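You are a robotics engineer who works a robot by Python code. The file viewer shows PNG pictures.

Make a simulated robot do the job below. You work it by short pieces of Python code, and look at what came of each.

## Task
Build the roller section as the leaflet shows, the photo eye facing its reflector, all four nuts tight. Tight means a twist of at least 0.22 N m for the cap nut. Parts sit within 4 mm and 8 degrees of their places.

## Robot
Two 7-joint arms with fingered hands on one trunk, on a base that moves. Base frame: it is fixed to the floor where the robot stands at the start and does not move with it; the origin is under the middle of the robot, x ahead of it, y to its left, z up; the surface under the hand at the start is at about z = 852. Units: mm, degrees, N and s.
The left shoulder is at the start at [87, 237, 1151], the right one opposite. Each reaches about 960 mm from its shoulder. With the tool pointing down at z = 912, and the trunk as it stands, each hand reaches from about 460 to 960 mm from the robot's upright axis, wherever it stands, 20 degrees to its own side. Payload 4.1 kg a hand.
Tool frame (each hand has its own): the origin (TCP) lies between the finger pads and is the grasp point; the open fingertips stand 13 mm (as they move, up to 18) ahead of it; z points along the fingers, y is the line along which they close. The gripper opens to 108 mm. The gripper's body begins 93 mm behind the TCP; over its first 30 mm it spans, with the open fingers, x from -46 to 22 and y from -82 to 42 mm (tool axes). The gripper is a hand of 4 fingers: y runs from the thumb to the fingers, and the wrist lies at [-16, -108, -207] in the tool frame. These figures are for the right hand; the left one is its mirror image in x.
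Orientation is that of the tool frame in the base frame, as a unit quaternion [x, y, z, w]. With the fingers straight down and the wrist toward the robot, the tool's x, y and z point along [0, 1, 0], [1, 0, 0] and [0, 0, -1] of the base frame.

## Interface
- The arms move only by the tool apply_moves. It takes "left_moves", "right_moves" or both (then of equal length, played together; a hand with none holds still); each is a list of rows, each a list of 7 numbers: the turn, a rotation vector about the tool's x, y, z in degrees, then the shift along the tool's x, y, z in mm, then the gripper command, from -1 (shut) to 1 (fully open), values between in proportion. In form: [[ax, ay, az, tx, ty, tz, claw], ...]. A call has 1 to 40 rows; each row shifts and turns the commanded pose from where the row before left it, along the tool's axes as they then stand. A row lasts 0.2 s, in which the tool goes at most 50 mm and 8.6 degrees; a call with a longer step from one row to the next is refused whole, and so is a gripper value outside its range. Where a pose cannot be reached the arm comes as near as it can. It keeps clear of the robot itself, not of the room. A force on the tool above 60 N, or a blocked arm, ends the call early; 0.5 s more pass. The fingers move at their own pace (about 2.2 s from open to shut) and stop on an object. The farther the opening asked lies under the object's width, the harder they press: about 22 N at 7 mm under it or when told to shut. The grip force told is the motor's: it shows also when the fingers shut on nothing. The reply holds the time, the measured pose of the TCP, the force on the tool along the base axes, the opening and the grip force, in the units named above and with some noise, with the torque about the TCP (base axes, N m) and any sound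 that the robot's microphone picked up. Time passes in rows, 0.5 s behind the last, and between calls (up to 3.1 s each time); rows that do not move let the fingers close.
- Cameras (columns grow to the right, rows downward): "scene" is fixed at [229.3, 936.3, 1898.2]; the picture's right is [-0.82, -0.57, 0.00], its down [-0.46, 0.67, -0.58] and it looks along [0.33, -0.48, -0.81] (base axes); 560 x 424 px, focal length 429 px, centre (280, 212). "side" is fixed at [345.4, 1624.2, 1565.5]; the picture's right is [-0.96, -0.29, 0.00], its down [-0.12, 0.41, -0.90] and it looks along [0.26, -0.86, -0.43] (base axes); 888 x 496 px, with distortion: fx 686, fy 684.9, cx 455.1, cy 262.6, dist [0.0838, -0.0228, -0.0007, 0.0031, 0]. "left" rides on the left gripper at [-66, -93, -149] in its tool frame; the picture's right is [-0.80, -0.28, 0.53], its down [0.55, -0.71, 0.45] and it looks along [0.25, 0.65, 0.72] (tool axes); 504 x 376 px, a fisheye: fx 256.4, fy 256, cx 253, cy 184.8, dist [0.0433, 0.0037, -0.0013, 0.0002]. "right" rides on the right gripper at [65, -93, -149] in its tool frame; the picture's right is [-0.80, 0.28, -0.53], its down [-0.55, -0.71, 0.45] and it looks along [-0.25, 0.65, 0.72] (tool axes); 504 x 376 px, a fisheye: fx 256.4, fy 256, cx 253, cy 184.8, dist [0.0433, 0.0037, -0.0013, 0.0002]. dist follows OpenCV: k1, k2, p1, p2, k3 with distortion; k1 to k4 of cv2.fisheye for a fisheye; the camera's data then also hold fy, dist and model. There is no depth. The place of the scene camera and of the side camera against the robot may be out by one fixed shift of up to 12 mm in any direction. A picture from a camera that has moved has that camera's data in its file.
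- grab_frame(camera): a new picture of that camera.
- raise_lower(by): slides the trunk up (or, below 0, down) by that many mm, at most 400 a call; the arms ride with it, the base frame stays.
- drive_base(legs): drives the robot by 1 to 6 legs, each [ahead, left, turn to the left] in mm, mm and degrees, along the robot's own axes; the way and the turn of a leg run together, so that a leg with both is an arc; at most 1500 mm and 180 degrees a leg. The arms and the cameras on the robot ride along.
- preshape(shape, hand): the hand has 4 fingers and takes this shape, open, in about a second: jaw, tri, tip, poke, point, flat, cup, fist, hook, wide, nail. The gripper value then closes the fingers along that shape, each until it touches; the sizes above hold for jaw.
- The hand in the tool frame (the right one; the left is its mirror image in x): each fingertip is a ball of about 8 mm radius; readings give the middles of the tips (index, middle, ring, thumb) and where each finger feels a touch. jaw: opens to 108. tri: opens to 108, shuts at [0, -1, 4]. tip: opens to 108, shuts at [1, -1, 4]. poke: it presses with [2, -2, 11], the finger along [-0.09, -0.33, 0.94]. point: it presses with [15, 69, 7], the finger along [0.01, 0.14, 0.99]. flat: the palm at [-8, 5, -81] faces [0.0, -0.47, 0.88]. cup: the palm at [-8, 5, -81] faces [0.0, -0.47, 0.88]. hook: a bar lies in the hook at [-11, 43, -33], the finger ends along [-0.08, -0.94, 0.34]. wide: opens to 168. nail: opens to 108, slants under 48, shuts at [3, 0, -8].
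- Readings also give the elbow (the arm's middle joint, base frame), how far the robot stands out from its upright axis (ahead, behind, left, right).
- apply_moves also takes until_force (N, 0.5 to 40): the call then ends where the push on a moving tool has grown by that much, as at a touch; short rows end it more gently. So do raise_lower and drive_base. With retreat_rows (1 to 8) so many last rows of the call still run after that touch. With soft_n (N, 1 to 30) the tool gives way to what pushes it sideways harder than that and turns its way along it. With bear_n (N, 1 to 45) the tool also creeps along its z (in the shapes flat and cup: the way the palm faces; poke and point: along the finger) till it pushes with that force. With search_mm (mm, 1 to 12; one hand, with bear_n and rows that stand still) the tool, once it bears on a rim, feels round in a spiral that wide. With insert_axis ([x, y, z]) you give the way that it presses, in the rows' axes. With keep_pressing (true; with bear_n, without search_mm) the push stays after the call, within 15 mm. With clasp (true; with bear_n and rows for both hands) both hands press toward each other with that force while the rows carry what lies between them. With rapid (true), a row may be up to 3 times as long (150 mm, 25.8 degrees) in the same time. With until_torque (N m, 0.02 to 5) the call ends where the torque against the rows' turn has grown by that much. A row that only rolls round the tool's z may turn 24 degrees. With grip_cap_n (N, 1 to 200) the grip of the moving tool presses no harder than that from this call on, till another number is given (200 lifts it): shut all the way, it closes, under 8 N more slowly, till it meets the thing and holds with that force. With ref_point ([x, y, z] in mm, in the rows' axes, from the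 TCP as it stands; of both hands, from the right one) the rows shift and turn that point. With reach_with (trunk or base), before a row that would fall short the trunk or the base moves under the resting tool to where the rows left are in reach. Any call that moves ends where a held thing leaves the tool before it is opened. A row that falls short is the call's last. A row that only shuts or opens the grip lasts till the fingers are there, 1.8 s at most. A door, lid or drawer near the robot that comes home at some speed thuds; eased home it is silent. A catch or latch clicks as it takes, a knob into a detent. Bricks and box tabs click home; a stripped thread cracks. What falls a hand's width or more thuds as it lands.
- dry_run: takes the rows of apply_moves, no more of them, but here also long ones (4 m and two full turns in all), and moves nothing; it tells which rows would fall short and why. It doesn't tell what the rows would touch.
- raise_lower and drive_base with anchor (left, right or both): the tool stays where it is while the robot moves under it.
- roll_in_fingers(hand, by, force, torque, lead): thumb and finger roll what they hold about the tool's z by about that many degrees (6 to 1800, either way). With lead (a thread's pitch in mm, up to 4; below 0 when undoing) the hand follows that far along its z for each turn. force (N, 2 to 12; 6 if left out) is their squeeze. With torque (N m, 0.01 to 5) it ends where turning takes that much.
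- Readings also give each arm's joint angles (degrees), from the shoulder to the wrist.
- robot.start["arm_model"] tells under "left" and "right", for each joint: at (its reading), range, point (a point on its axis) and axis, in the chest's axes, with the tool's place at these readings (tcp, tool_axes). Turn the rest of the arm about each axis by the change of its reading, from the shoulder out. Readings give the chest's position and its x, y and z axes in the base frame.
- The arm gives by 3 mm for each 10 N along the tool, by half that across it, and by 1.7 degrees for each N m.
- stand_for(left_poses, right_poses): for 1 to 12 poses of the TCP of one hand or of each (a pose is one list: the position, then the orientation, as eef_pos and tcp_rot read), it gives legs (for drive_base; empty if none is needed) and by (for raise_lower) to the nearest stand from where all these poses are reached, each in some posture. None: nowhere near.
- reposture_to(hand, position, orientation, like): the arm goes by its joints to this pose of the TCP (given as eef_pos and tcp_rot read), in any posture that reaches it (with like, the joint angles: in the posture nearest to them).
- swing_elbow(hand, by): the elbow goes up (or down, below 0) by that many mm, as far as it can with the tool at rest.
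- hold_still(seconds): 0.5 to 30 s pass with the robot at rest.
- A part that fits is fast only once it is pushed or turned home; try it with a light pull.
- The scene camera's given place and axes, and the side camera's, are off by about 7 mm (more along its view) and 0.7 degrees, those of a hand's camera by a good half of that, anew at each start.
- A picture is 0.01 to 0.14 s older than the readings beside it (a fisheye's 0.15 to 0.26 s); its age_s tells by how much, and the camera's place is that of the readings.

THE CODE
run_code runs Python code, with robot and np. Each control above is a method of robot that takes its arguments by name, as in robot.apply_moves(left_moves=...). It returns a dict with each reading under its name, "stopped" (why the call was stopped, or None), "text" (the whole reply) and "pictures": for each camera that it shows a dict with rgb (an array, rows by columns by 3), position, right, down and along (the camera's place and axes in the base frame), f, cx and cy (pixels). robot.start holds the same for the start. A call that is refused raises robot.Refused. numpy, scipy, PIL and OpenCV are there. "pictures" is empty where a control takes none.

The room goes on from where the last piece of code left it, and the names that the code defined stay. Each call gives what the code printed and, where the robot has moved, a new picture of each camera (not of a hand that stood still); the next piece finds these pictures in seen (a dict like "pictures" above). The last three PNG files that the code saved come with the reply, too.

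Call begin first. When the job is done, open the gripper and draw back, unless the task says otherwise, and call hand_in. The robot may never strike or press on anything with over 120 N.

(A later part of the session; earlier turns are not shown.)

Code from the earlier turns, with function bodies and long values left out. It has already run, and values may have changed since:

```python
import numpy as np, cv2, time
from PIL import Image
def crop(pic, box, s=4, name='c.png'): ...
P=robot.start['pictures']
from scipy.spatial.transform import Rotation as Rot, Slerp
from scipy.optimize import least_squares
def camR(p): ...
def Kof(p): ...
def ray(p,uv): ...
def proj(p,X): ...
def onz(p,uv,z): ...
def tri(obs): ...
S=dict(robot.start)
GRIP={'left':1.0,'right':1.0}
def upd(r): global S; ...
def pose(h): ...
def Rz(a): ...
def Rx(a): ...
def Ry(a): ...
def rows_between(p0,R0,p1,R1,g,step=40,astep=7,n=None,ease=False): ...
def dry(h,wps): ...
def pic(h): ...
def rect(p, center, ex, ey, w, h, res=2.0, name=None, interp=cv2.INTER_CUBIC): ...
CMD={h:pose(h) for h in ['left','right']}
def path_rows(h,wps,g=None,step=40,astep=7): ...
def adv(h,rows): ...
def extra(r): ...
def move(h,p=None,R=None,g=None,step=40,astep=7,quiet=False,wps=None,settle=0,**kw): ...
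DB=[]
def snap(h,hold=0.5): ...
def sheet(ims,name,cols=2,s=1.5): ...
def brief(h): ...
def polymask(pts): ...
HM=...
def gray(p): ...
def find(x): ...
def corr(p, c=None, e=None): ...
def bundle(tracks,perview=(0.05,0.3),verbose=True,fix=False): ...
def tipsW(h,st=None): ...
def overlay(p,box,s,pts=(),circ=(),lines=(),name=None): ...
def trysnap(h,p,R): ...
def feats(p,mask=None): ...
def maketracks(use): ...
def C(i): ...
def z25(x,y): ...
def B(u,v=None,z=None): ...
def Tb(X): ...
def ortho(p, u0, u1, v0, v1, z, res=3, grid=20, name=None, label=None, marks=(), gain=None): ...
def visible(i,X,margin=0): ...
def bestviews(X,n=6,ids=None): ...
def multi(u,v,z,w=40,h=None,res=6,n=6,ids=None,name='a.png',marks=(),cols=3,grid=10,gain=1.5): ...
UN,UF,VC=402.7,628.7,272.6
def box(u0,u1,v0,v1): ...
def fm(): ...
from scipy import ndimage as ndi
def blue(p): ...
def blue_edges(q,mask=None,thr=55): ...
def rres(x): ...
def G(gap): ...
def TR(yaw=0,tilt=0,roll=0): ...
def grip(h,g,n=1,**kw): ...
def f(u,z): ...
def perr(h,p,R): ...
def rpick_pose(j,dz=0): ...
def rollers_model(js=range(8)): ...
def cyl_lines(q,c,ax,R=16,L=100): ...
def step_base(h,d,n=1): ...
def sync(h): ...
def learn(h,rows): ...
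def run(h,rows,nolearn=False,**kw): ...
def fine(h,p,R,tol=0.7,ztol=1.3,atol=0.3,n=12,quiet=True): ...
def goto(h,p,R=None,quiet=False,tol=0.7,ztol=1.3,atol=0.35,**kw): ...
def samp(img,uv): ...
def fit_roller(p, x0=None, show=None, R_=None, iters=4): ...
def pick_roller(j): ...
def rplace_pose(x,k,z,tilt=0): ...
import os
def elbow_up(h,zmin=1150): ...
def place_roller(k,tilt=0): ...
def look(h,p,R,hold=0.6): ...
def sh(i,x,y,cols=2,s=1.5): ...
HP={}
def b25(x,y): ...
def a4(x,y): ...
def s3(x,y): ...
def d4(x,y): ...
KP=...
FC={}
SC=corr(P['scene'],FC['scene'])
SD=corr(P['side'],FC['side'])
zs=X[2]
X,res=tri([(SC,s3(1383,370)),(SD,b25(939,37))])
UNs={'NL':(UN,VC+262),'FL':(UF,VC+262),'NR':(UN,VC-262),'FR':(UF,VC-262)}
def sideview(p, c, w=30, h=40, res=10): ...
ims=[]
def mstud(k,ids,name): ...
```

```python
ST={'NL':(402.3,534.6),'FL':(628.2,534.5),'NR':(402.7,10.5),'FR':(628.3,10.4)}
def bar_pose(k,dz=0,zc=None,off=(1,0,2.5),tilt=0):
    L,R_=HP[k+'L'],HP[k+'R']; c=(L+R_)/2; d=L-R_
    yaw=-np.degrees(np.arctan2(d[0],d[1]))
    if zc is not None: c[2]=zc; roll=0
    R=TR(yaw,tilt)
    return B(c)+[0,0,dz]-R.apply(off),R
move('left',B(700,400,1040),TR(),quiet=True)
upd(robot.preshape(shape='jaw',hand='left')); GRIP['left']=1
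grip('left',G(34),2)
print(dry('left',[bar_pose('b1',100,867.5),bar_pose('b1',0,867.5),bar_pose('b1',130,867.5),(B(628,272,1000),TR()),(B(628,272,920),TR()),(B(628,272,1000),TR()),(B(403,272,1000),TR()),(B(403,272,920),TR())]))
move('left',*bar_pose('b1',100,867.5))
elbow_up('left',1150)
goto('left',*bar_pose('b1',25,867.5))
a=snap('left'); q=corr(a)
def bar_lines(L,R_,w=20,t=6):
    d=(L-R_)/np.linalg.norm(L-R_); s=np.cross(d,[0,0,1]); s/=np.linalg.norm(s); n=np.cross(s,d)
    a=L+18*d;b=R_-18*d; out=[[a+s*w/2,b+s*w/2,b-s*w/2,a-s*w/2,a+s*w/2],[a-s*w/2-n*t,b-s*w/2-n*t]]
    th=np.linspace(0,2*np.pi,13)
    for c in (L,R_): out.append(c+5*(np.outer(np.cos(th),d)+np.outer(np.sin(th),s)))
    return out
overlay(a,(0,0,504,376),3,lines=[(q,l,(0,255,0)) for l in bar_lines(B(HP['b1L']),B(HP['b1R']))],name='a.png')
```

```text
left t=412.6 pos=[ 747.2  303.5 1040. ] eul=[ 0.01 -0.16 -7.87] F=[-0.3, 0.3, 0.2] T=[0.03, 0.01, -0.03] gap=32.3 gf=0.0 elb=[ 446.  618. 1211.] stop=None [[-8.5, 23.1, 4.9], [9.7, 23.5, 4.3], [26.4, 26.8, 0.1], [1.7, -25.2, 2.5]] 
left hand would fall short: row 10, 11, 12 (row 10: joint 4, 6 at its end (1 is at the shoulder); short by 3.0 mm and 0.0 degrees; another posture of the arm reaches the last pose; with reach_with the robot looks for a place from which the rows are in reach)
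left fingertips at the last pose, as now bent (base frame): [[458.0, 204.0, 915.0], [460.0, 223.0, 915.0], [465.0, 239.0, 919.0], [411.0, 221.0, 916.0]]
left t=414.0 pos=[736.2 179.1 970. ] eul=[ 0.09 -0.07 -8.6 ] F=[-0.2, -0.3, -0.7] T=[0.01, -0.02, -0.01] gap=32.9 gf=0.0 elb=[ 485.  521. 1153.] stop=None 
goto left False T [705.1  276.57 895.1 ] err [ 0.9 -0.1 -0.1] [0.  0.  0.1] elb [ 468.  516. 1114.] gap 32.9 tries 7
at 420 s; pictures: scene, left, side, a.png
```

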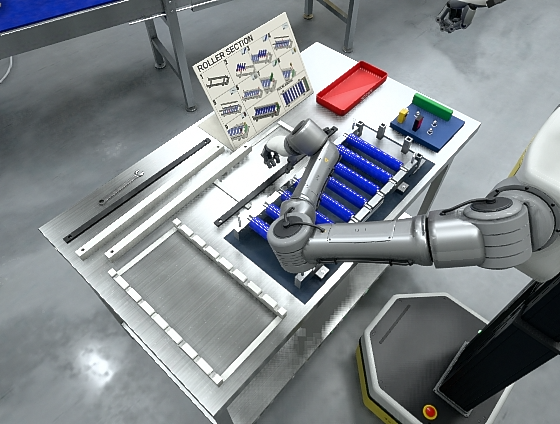

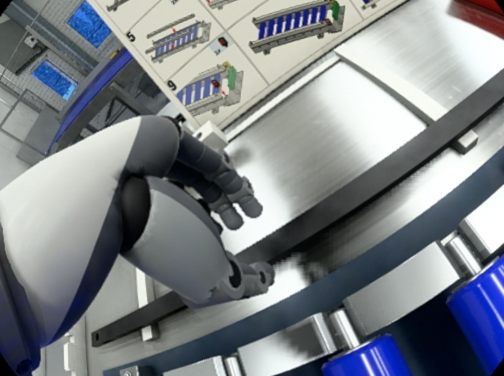

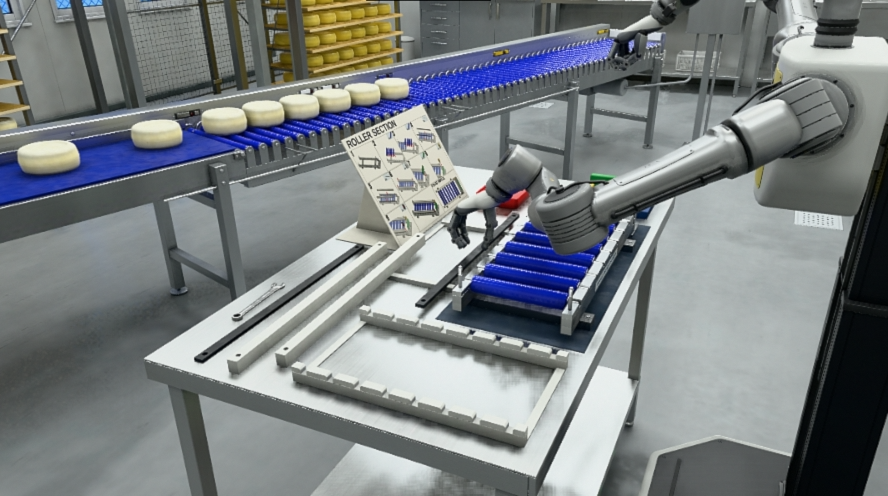

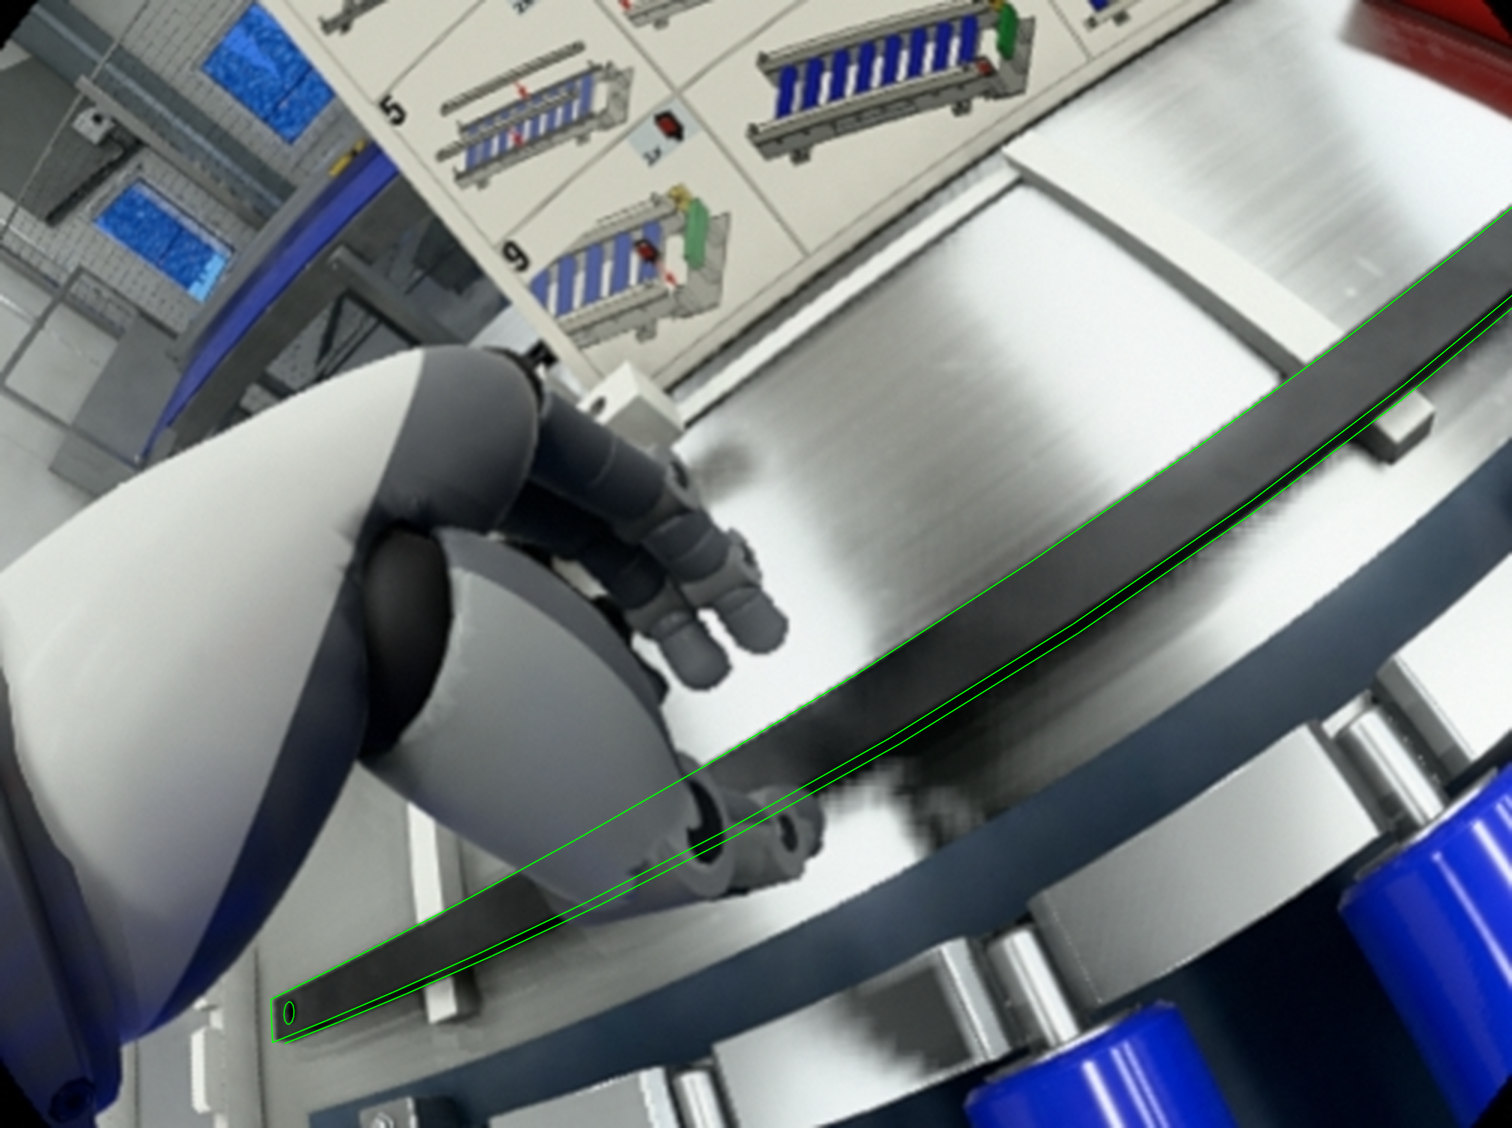

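```python
r=move('left',*bar_pose('b1',0,867.5),step=5,until_force=5)
fine('left',*bar_pose('b1',0,867.5),tol=1.0,ztol=0.7,n=6); print(perr('left',*bar_pose('b1',0,867.5)))
r=grip('left',-1,2,grip_cap_n=22); print(S.get('left_touch'))
r=move('left',CMD['left'][0]+[0,0,20],step=5,settle=3); print(S['left_mean force'],S['left_fingertips'],S.get('left_touch'))
a=snap('left')
```

```text
left t=422.3 pos=[736.6 179.4 869.5] eul=[ 0.    0.   -8.76] F=[-0.7, -0.3, -0.4] T=[0.0, 0.01, -0.02] gap=32.9 gf=0.1 elb=[ 465.  511. 1103.] stop=None 
(array([0.1, 0.1, 0.5]), array([0. , 0. , 0.1]))
left t=424.7 pos=[737.  179.2 869.7] eul=[ 0.    0.   -8.76] F=[0.4, 0.2, 0.1] T=[-0.02, -0.01, -0.02] gap=13.9 gf=21.8 elb=[ 465.  511. 1103.] stop=None [[-8.8, 15.4, 4.0], [10.3, 14.7, 3.7], [26.5, 15.8, 0.1], [-0.5, -15.6, 3.5]] 
[[-9.1, 9.8, 4.0], [9.8, 10.5, 3.9], [27.1, 9.0, -0.1], [-0.1, -10.6, 3.4]]
left t=426.6 pos=[735.4 179.  890.5] eul=[ 0.    0.   -8.76] F=[-0.1, 0.1, -2.5] T=[-0.03, 0.01, 0.01] gap=13.8 gf=22.1 elb=[ 468.  515. 1111.] stop=None 
[0.4, -0.12, -1.15] [[-8.8, 15.4, 4.0], [10.3, 14.7, 3.7], [26.5, 15.8, 0.1], [-0.5, -15.6, 3.5]] [[-8.8, 10.1, 4.4], [10.0, 9.8, 4.1], [27.7, 8.5, -0.9], [0.0, -9.4, 3.2]]
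at 427 s; pictures: scene, left, side
```

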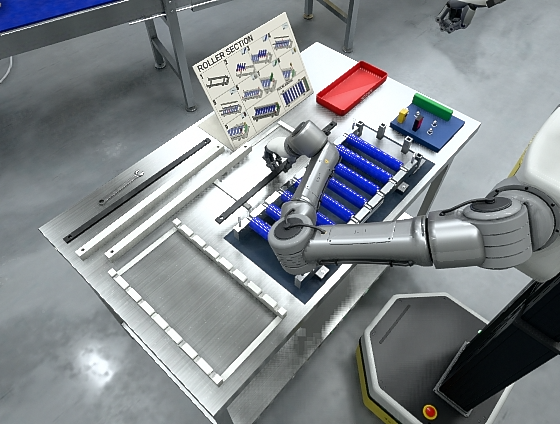

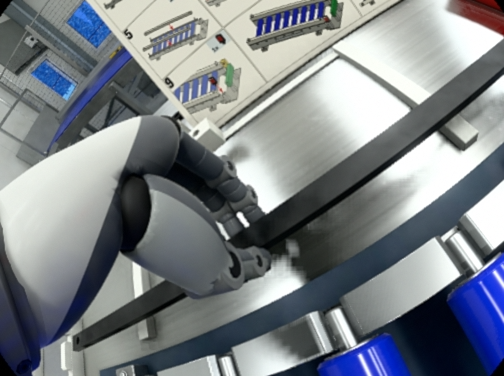

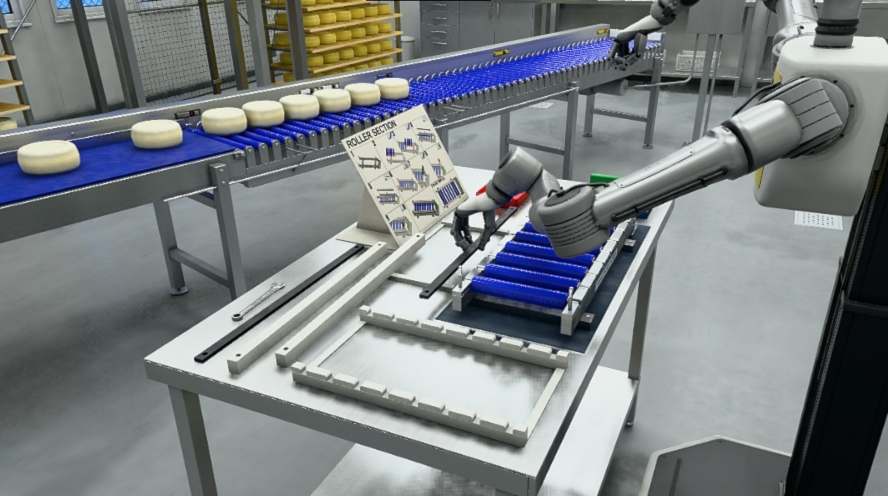

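```python
move('left',CMD['left'][0]+[0,0,110],step=15,astep=3,quiet=True)
OFFB=np.array([1,0,2.5])
def over(rail,zc,off=OFFB):
    L,R_=ST[rail+'L'],ST[rail+'R']; yaw=-np.degrees(np.arctan2(L[0]-R_[0],L[1]-R_[1])); R=TR(yaw)
    return B((L[0]+R_[0])/2,(L[1]+R_[1])/2,zc)-R.apply(off),R
move('left',*over('F',1000),step=15,astep=2,quiet=True)
goto('left',*over('F',978),step=8,atol=0.2)
aL=snap('left')
aR1=look('right',B(540,-130,1040),TR(20,0))
aR2=look('right',B(680,-60,1035),TR(0,15))
def inhand(X,p): tp,tR=p if isinstance(p,tuple) else p['tcp']; return tR.inv().apply(np.array(X)-tp)
def world(x,h): tp,tR=pose(h); return tp+tR.apply(x)
hr=Tb(world([1-262,0,-0.5],'left')); hl=Tb(world([1+262,0,-0.5],'left')); print(hr,hl)
multi(*hr,w=25,h=20,res=12,ids=[aR1['id'],aR2['id']],cols=2,name='a.png',marks=[[hr[0],hr[1],5],box(hr[0]-10,hr[0]+10,hr[1]-18,hr[1]+40)],gain=0.7,grid=5)
sheet([ortho(c,hl[0]-25,hl[0]+25,hl[1]-35,hl[1]+35,hl[2],7,10,gain=0.7,marks=[[hl[0],hl[1],5],box(hl[0]-10,hl[0]+10,hl[1]-40,hl[1]+18)]) for c in (corr(aL),corr(pic('scene'),FC['scene']),corr(pic('side'),FC['side']))],'b.png',3,1)
```

```text
goto left False T [627.33 271.9  979.9 ] err [ 0.86 -0.57  0.6 ] [0.   0.   0.01] elb [ 468.  547. 1144.] gap 14.1 tries 12
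66 elb [ 171. -448. 1333.]
67 elb [ 345. -361. 1296.]
[628.33  10.84 980.96] [628.36 534.84 981.65]
a.png [(66, array([ 422., -107., 1193.])), (67, array([ 619.,    3., 1210.]))]
at 445 s; pictures: scene, right, left, side, a.png, b.png
```

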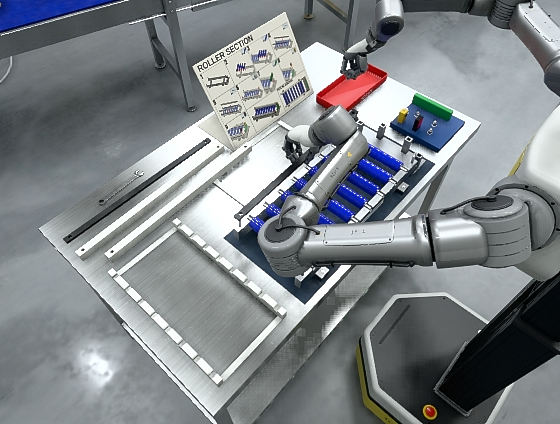

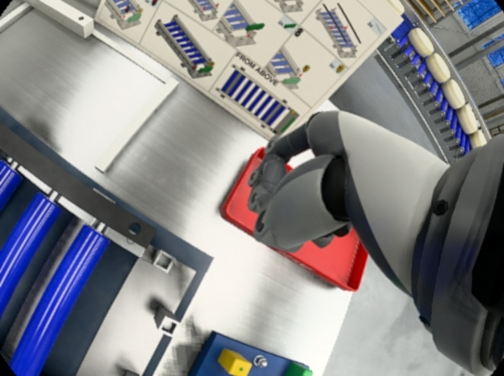

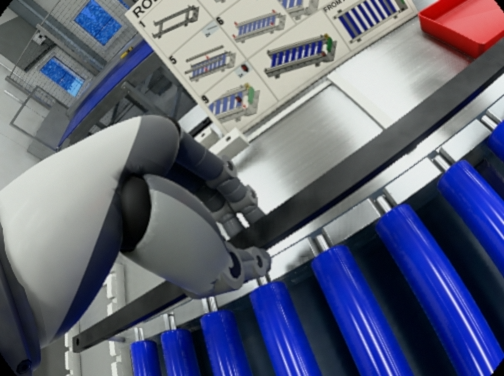

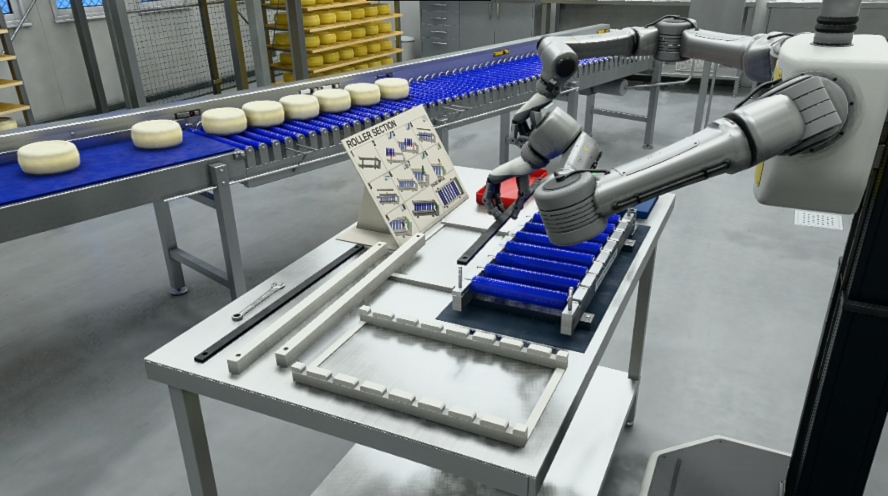

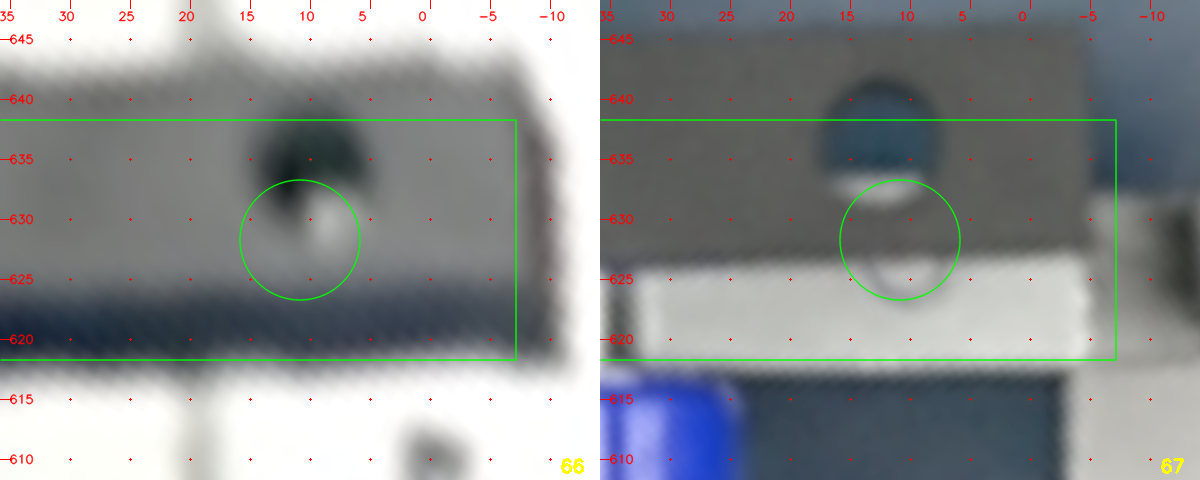

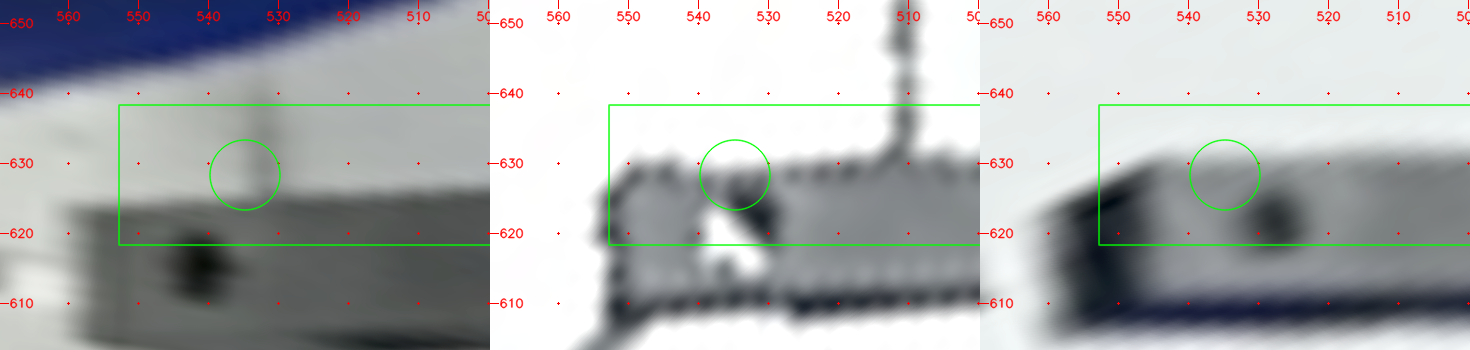

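```python
aL2=snap('left'); print(S['left_fingertips'],S.get('left_touch'),S['left_finger_gap'])
ims=[]
for a in (DB[64],aL,aL2):
    tp,tR=a['tcp']; q=corr(a); L=tp+tR.apply([263,0,-.5]); R_=tp+tR.apply([-261,0,-.5])
    ls=[(q,l,(0,255,0)) for l in bar_lines(L,R_)]
    ims+= [overlay(a,(60,280,180,360),5,lines=ls),overlay(a,(384,60,504,140),5,lines=ls)]
    print(Tb(tp),(tR*TR().inv()).as_rotvec(degrees=True))
sheet(ims,'a.png',2,1)
```

```text
[[-8.7, 14.8, 3.6], [10.3, 14.7, 3.7], [27.2, 13.2, 0.3], [0.4, -16.1, 3.7]] [[-9.5, 9.9, 3.7], [10.0, 8.8, 4.1], [27.5, 9.7, -0.1], [0.3, -10.1, 2.6]] 13.8
[704.79 275.92 890.4 ] [ 0.    0.   -1.06]
[627.44 271.82 979.9 ] [ 0.  0. -0.]
[628.64 271.88 980.6 ] [ 0.09  0.08 -0.  ]
at 446 s; pictures: scene, side, a.png
```

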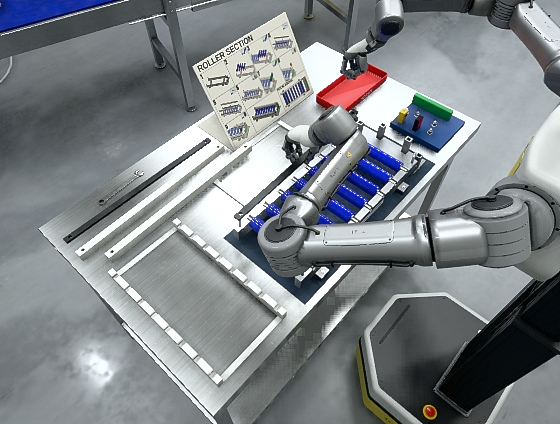

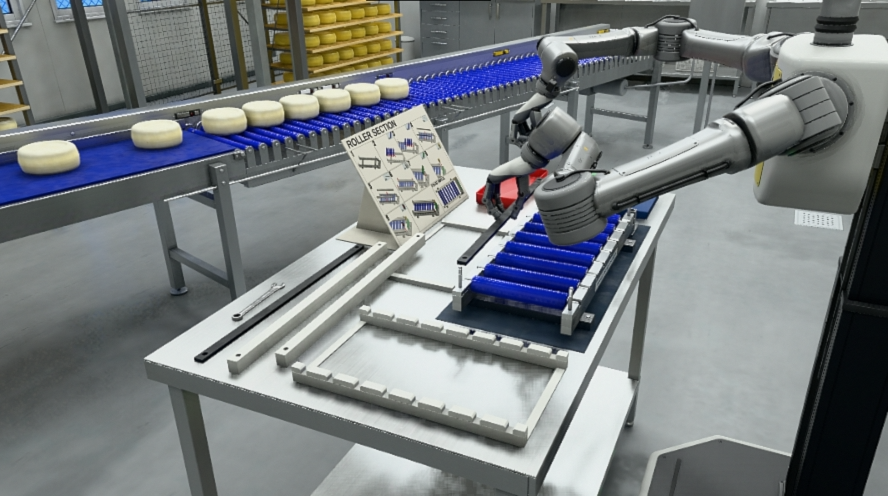

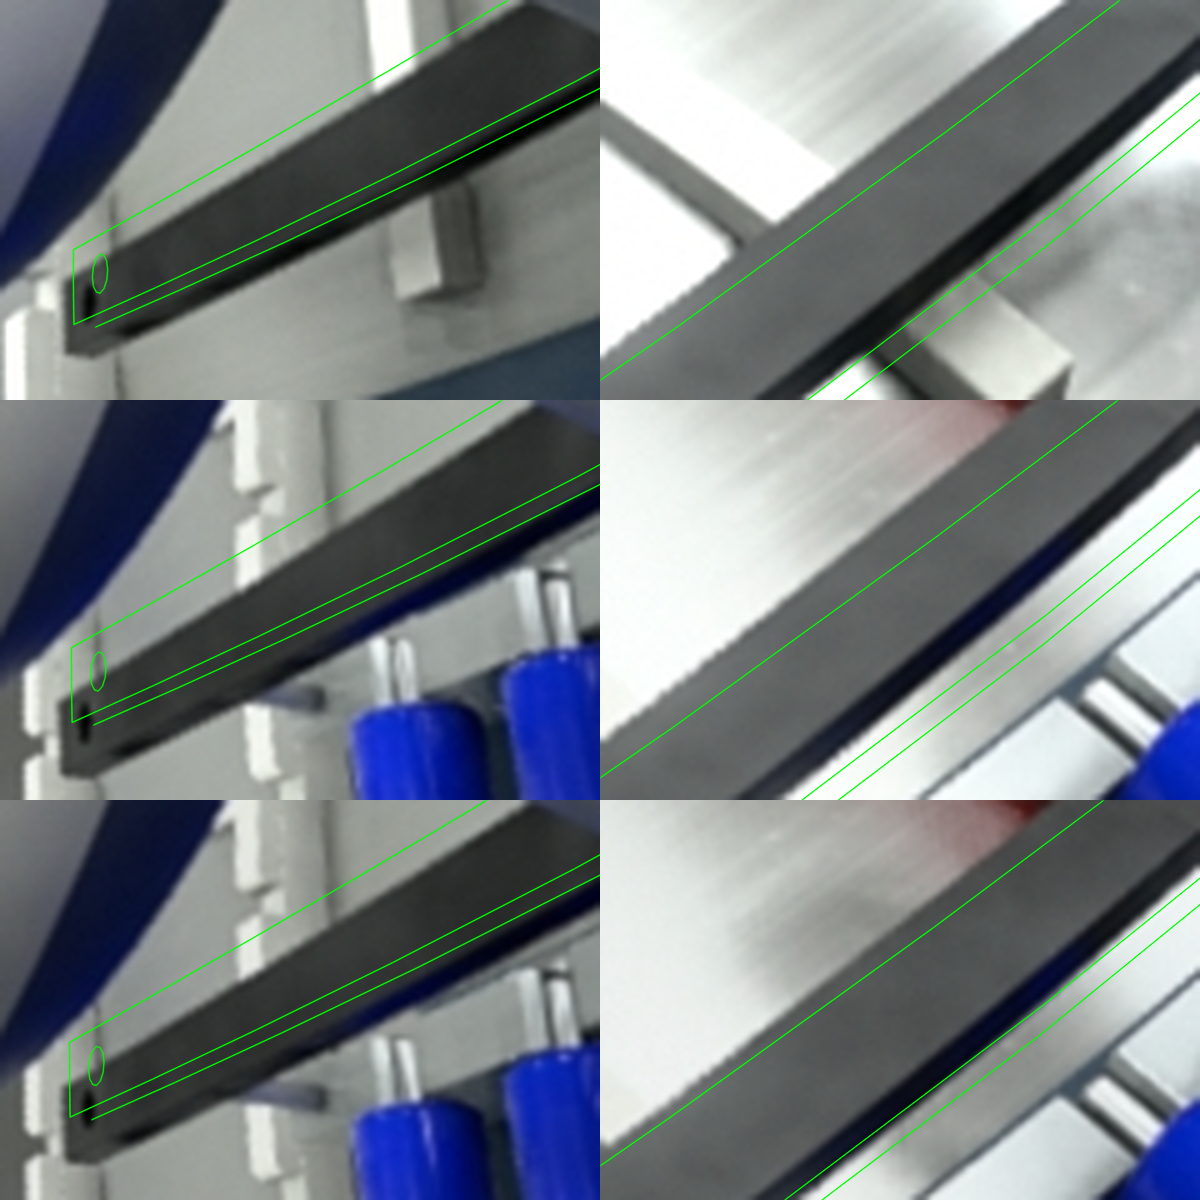

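```python
MOUNT={}
for h in ('left','right'):
    ps=[p for p in DB if p['hand']==h]
    MOUNT[h]=(np.mean([p['tcp'][1].inv().apply(p['position']-p['tcp'][0]) for p in ps],0),Rot.concatenate([p['tcp'][1].inv()*Rot.from_matrix(camR(p).T) for p in ps]).mean())
def tcp_of(p):
    t,Rm=MOUNT[p['hand']]; R=Rot.from_matrix(camR(p.get('raw',p)).T)*Rm.inv(); return np.array(p.get('raw',p)['position'])-R.apply(t),R
LMASK=polymask([(0,376),(0,190),(140,110),(200,125),(250,180),(275,215),(280,285),(240,302),(190,308),(130,272),(70,345),(50,376)])
def lum(p): return np.log(ndi.gaussian_filter(np.asarray(p['rgb']).astype(float)[...,:2].mean(2),0.5)+25)
def bar_geom(x,tp,tR):
    # x: centre of top face (3, tool), yaw, pitch (deg)
    c=tp+tR.apply(x[:3]); d=tR.apply([1,np.tan(np.radians(x[3])),np.tan(np.radians(x[4]))]); d/=np.linalg.norm(d)
    s=np.cross(d,[0,0,1]); s/=np.linalg.norm(s); n=np.cross(s,d); return c,d,s,n   # s points to +u when d is +v
def fit_bar(views,x0,w=20,t=6,dark=True,tp=None,show=None,prior=(0.3,0.5,0.5,0.05,0.3),rngs=(8,4,2.5,2),hand='left'):
    x=np.array(x0,float); x0=x.copy()
    data=[]
    for p in views:
        q=corr(p) if 'hand' in p else p
        mask=LMASK if p.get('hand')=='left' else HM['right'] if p.get('hand')=='right' else p.get('mask')
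        data.append((q,lum(p),mask))
    tp,tR=tp or tcp_of(views[0])
    def geom(x,q):
        c,d,s,n=bar_geom(x,tp,tR); Pp=[];Nn=[]
        for sg in (1,-1):
            seen_side=(q['position']-(c+sg*s*w/2))@(sg*s)>0
            for a in np.linspace(-275,275,80):
                if dark or not seen_side: Pp.append(c+a*d+sg*s*w/2-(n*t if seen_side else 0))
                else: Pp.append(c+a*d+sg*s*w/2)
                Nn.append(sg*s)
            seen_end=(q['position']-(c+sg*d*280))@(sg*d)>0
            for a in np.linspace(-w/2+3,w/2-3,6):
                Pp.append(c+sg*280*d+a*s-(n*t if seen_end and dark else 0)); Nn.append(sg*d)
        return np.array(Pp),np.array(Nn),d,s
    for rng in rngs:
        obs=[]
        for q,img,mask in data:
            Pp,Nn,d,s=geom(x,q); uv=proj(q,Pp); tang=np.where((np.abs(Nn@d)>0.5)[:,None],s,d)
            tt=proj(q,Pp+tang*0.5)-uv; nn=np.c_[tt[:,1],-tt[:,0]]; nn/=np.linalg.norm(nn,axis=1)[:,None]
            nn*=np.sign(((proj(q,Pp+Nn*0.5)-uv)*nn).sum(1))[:,None]
            ts=np.arange(-rng,rng+.01,0.2); pr=samp(img,uv[:,None]+ts[None,:,None]*nn[:,None]); g=np.gradient(pr,axis=1)*5*(1 if dark else -1)
            k=g.argmax(1); st=g.max(1); tg=uv+ts[k][:,None]*nn
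            Hh,Ww=img.shape; ok=(st>(0.12 if dark else 0.04))&(k>0)&(k<len(ts)-1)&(uv[:,0]>6)&(uv[:,0]<Ww-7)&(uv[:,1]>6)&(uv[:,1]<Hh-7)&((Pp-q['position'])@q['along']>0)
            if mask is not None: ok&=mask[np.clip(uv[:,1].astype(int),0,Hh-1),np.clip(uv[:,0].astype(int),0,Ww-1)]==0
            obs.append((q,tg,nn,ok))
        def f(x): return np.r_[np.concatenate([(((proj(q,geom(x,q)[0])-tg)*nn).sum(1))[ok] for q,tg,nn,ok in obs]),(x-x0)*prior]
        s_=least_squares(f,x,loss='cauchy',f_scale=0.5); x=s_.x
    c,d,s,n=bar_geom(x,tp,tR)
    if show:
        ims=[]
        for q,tg,nn,ok in obs:
            Hh,Ww=np.asarray(q['rgb']).shape[:2]
            im=overlay(q,(0,0,Ww,Hh),2.5,lines=[(q,l,(0,255,0)) for l in bar_lines(c+262*d,c-262*d,w,t)])
            for u in tg[ok]: cv2.circle(im,tuple(np.round((u+.5)*2.5-.5).astype(int)),1,(255,0,0),-1)
            ims.append(im)
        sheet(ims,show,1,1)
    return x,Tb(c+262*d),Tb(c-262*d),[int(o[3].sum()) for o in obs],round(float(np.median(np.abs(s_.fun))),2)
x0=[1,0,-0.5,-2.2,0]
for a in (DB[64],aL,aL2): print(fit_bar([a],x0))
for i in range(5):
    a=snap('left',0.7); print(fit_bar([a],x0,show='a.png' if i==4 else None),S['left_fingertips'],S['left_grip_force'])
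```

```text
(array([ 1.67, -0.42, -0.47, -1.65, -0.25]), array([701.76, 540.07, 892.59]), array([708.4 ,  16.12, 888.94]), [111], 0.2)
(array([ 1.56, -0.7 , -0.64, -2.83, -0.6 ]), array([613.33, 535.22, 983.57]), array([639.67,  11.91, 978.61]), [110], 0.15)
(array([ 2.12, -0.68, -0.42, -2.01, -0.34]), array([617.04, 536.29, 982.6 ]), array([636.02,  12.64, 979.39]), [107], 0.19)
(array([ 3.17, -0.58, -0.23, -1.98, -0.3 ]), array([617.18, 537.31, 982.19]), array([635.9 ,  13.65, 979.41]), [107], 0.2) [[-8.7, 14.8, 3.6], [10.3, 14.7, 3.7], [27.2, 13.2, 0.3], [0.4, -16.1, 3.7]] 22.3
(array([ 2.34, -0.48, -0.13, -2.  , -0.33]), array([617.19, 536.48, 982.25]), array([636.09,  12.83, 979.16]), [107], 0.17) [[-8.7, 14.8, 3.6], [9.4, 15.0, 4.1], [27.2, 13.2, 0.3], [0.4, -16.1, 3.7]] 22.4
(array([ 2.83, -0.55, -0.19, -1.89, -0.33]), array([617.61, 536.99, 982.29]), array([635.53,  13.31, 979.24]), [106], 0.12) [[-8.7, 14.8, 3.6], [9.4, 15.0, 4.1], [27.2, 13.2, 0.3], [0.4, -16.1, 3.7]] 21.7
(array([ 6.7 , -0.39,  0.26, -1.77, -0.12]), array([618.3 , 540.88, 980.86]), array([635.15,  17.15, 979.77]), [107], 0.18) [[-8.7, 14.8, 3.6], [9.4, 15.0, 4.1], [27.2, 13.2, 0.3], [0.4, -16.1, 3.7]] 22.2
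(array([ 6.24, -0.38,  0.26, -1.79, -0.15]), array([618.21, 540.42, 981.04]), array([635.25,  16.7 , 979.58]), [107], 0.15) [[-8.7, 14.8, 3.6], [9.4, 15.0, 4.1], [27.2, 13.2, 0.3], [0.4, -16.1, 3.7]] 21.9
at 449 s; pictures: scene, side, a.png
```

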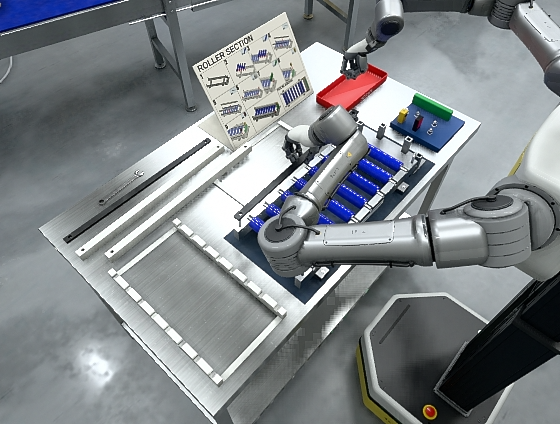

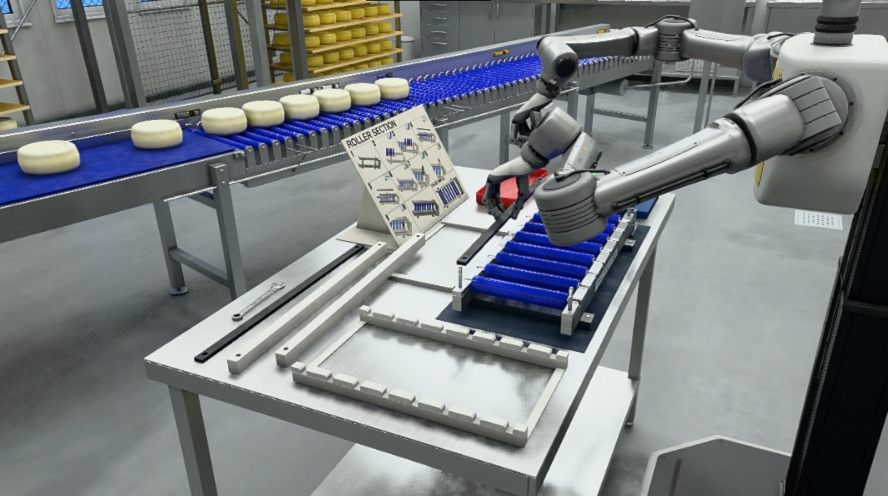

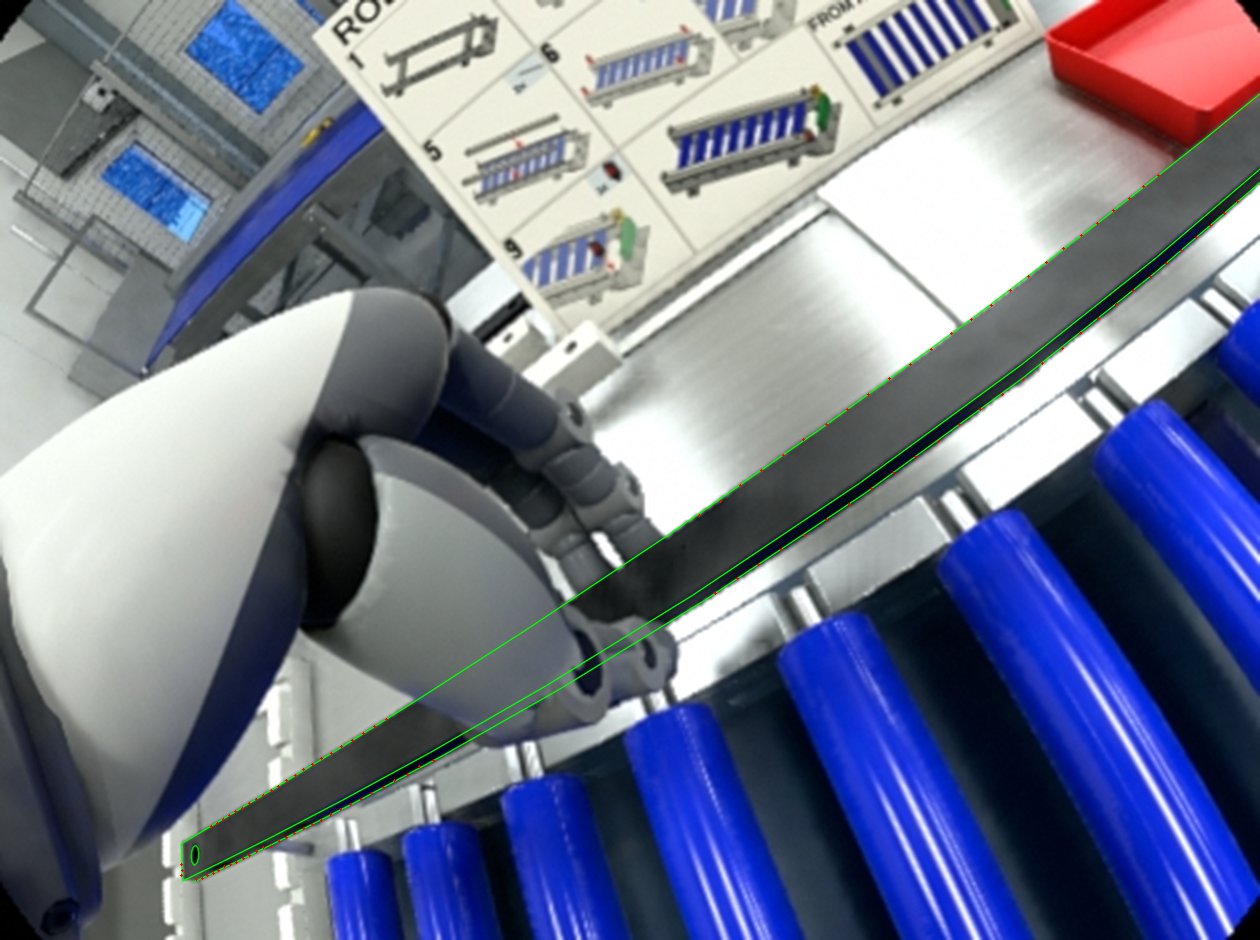

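```python
XB=np.array([2,-0.6,-0.4,-2,-0.3]); BW,BT,BDARK=20,6,True
def measure(show=None,hold=0.6,extra_views=(),pr=(0.1,0.5,0.3,0.05,0.2)):
    global XB,VL,VR
    VL=snap('left',hold); VR=snap('right',0)
    x,L,R_,n,e=fit_bar([VL,VR,*extra_views],XB,BW,BT,BDARK,show=show,prior=pr); XB=x
    print('bar',x,'L',L,'R',R_,n,e,'F',S['left_wrist_force'],'T',S['left_ft_torque'])
    return L,R_
def bar_target(rail,zL,zR,dL=(0,0),dR=(0,0),x=None):
    # tool pose that puts the top-face hole centres over the studs
    x=XB if x is None else x
    L=B(*(np.array(ST[rail+'L'])+dL),zL); R_=B(*(np.array(ST[rail+'R'])+dR),zR)
    d=(L-R_)/np.linalg.norm(L-R_); s=np.cross(d,[0,0,1]); s/=np.linalg.norm(s)
    dt=np.array([1,np.tan(np.radians(x[3])),np.tan(np.radians(x[4]))]); dt/=np.linalg.norm(dt)
    st=np.array([0,1.,0]); st-=dt*(st@dt); st/=np.linalg.norm(st)
    R=Rot.from_matrix(np.array([d,s,np.cross(d,s)]).T@np.array([dt,st,np.cross(dt,st)]))
    return (L+R_)/2-R.apply(x[:3]),R
measure()
move('left',*bar_target('F',977,974),step=3,astep=0.4,settle=2)
measure()
measure(show='a.png',hold=1.0)
```

```text
bar [ 2.6  -0.09  0.58 -1.98 -0.46] L [617.67 536.74 982.11] R [636.38  13.09 977.87] [108, 28] 0.2 F [-0.3, 0.7, -2.4] T [-0.03, 0.02, -0.03]
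left t=452.1 pos=[658.4 183.5 977.8] eul=[-0.09  0.07 -9.57] F=[1.0, -0.1, -1.5] T=[0.04, 0.0, 0.01] gap=13.8 gf=22.3 elb=[ 468.  548. 1149.] stop=None 
bar [ 2.45 -0.33  0.12 -1.95 -0.31] L [626.52 534.72 977.48] R [627.53  10.73 975.29] [111, 16] 0.2 F [-0.9, 1.1, -1.7] T [0.0, -0.01, -0.05]
bar [ 2.73 -0.22  0.31 -1.99 -0.42] L [626.46 534.98 977.86] R [627.84  10.99 974.71] [106, 13] 0.18 F [0.4, -1.0, -1.5] T [-0.04, 0.03, -0.02]
at 454 s; pictures: scene, left, side, a.png
```

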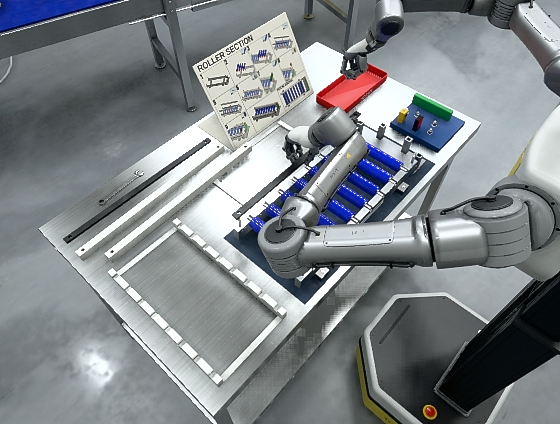

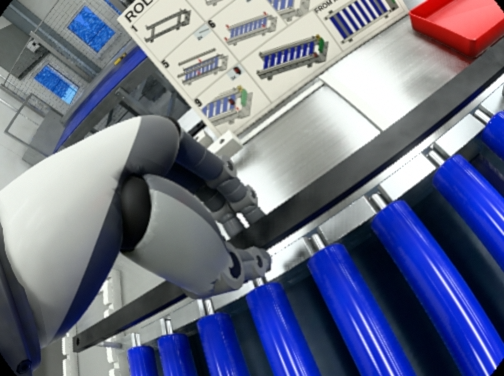

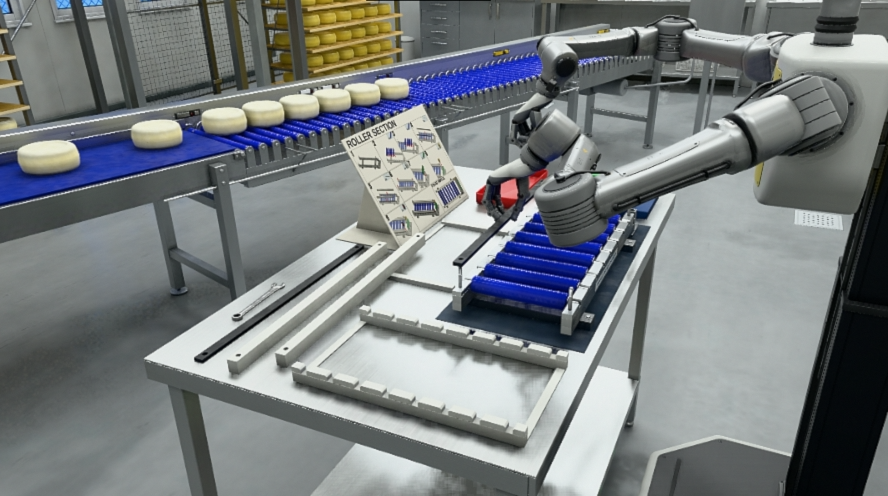

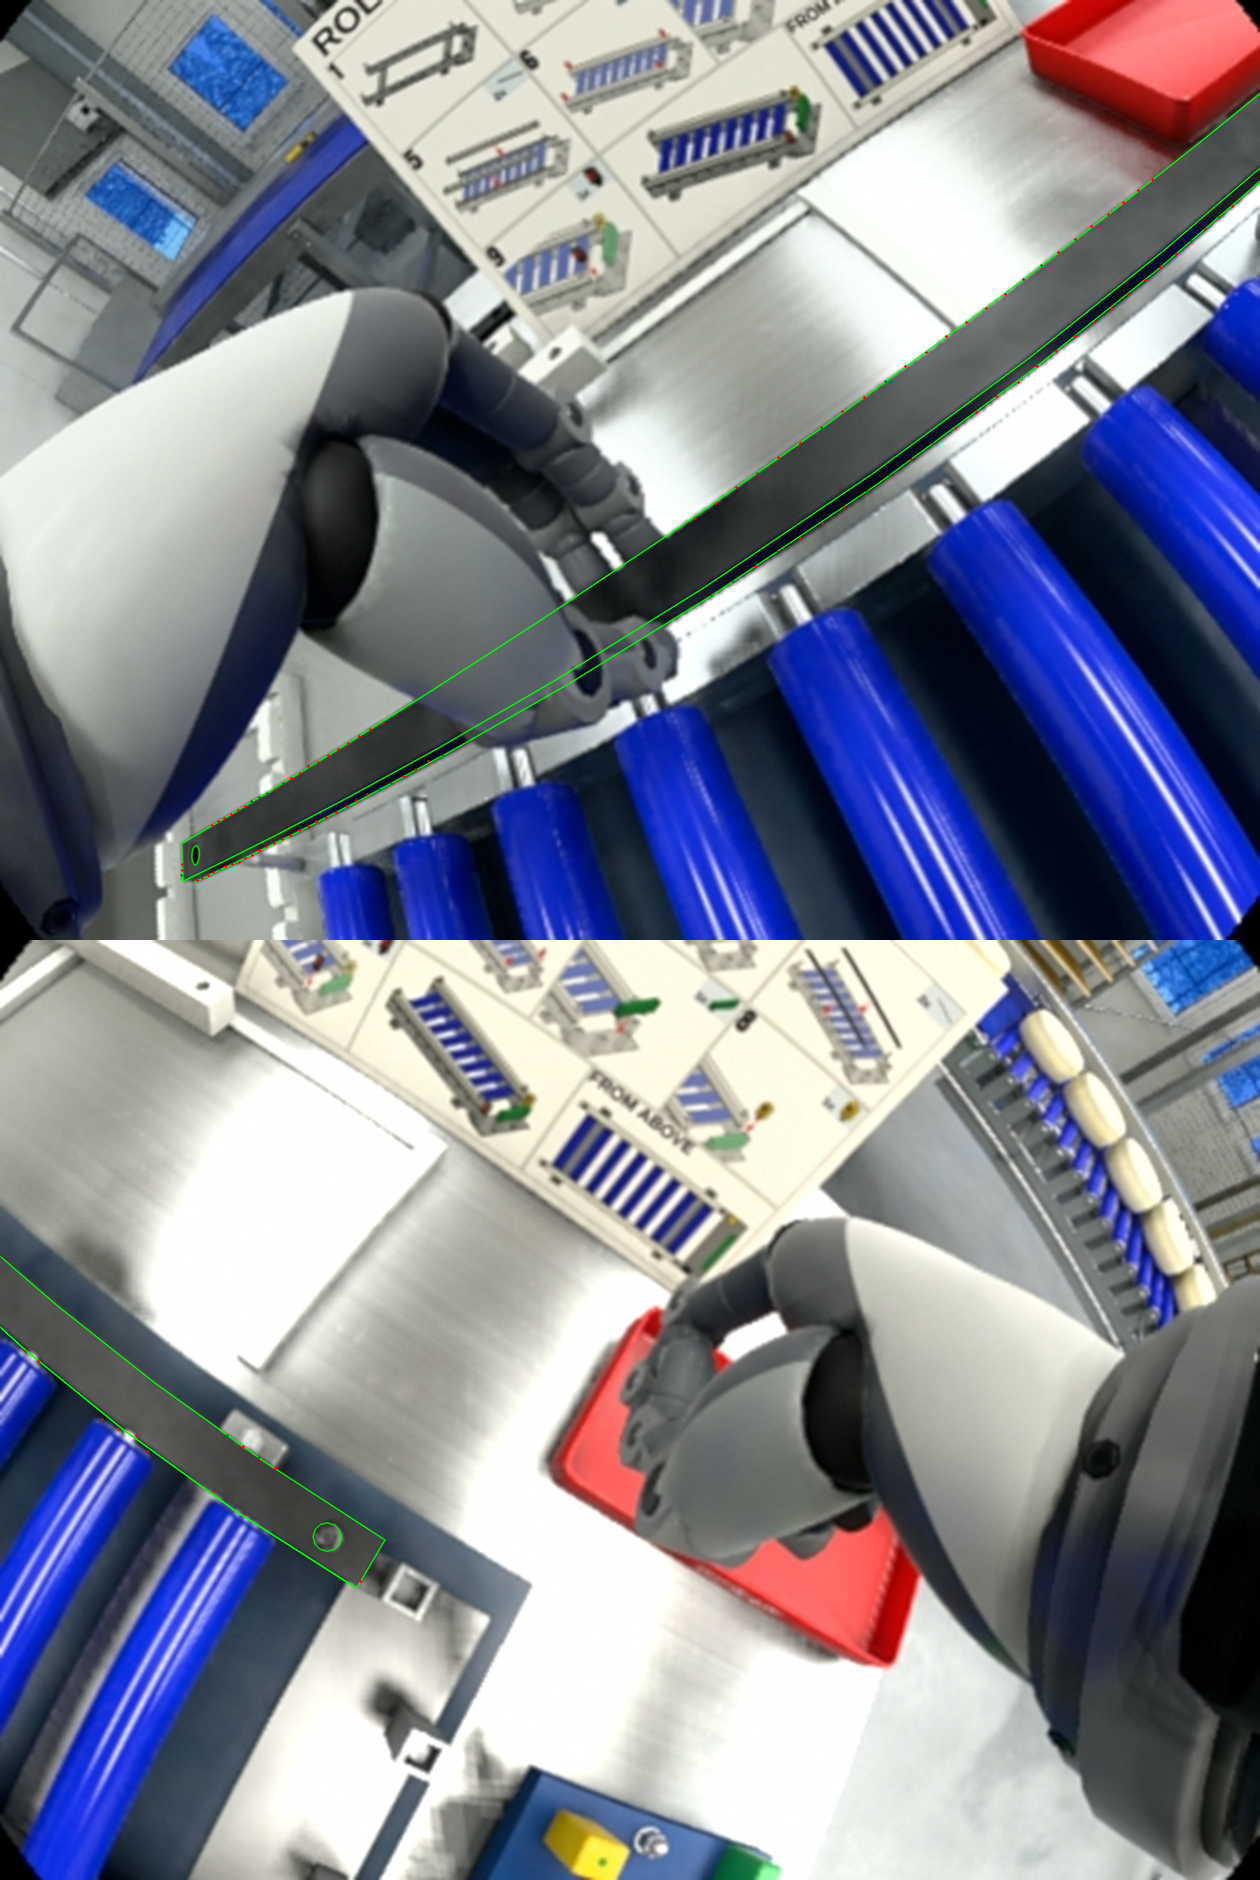

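```python
def fixedpic(n,k=3):
    ps=[pic(n) for _ in range(k)]; q=corr(ps[0],FC[n]); q['rgb']=np.mean([np.asarray(p['rgb'],float) for p in ps],0).round().astype(np.uint8); return q
def check(rail,L,R_,name='a.png',gain=0.7):
    sR=ST[rail+'R']; sL=ST[rail+'L']
    a=ortho(corr(VR),sR[0]-16,sR[0]+16,sR[1]-22,sR[1]+16,R_[2],14,5,gain=gain,marks=[[R_[0],R_[1],5]])
    sd_=fixedpic('side'); sc_=fixedpic('scene')
    ims=[a]
    for q,s in ((sd_,16),(sc_,20),(corr(VL),11)):
        u=proj(q,B(*sL,958)); w=448/s/2
        x0,y0=int(u[0]-w),int(u[1]-w)
        ims.append(overlay(q,(x0,y0,x0+int(2*w),y0+int(2*w)),s,lines=[(q,l,(0,255,0)) for l in bar_lines(B(L),B(R_),BW,BT)]+[(q,[B(*sL,915),B(*sL,962)],(255,0,0))]))
    sheet(ims,name,2,1)
L,R_=measure(); check('F',L,R_)
```

```text
bar [ 2.44 -0.42 -0.05 -1.95 -0.33] L [626.43 534.72 977.84] R [627.45  10.72 975.47] [110, 16] 0.2 F [0.0, -0.3, -1.5] T [0.0, 0.0, -0.01]
at 454 s; pictures: scene, side, a.png
```

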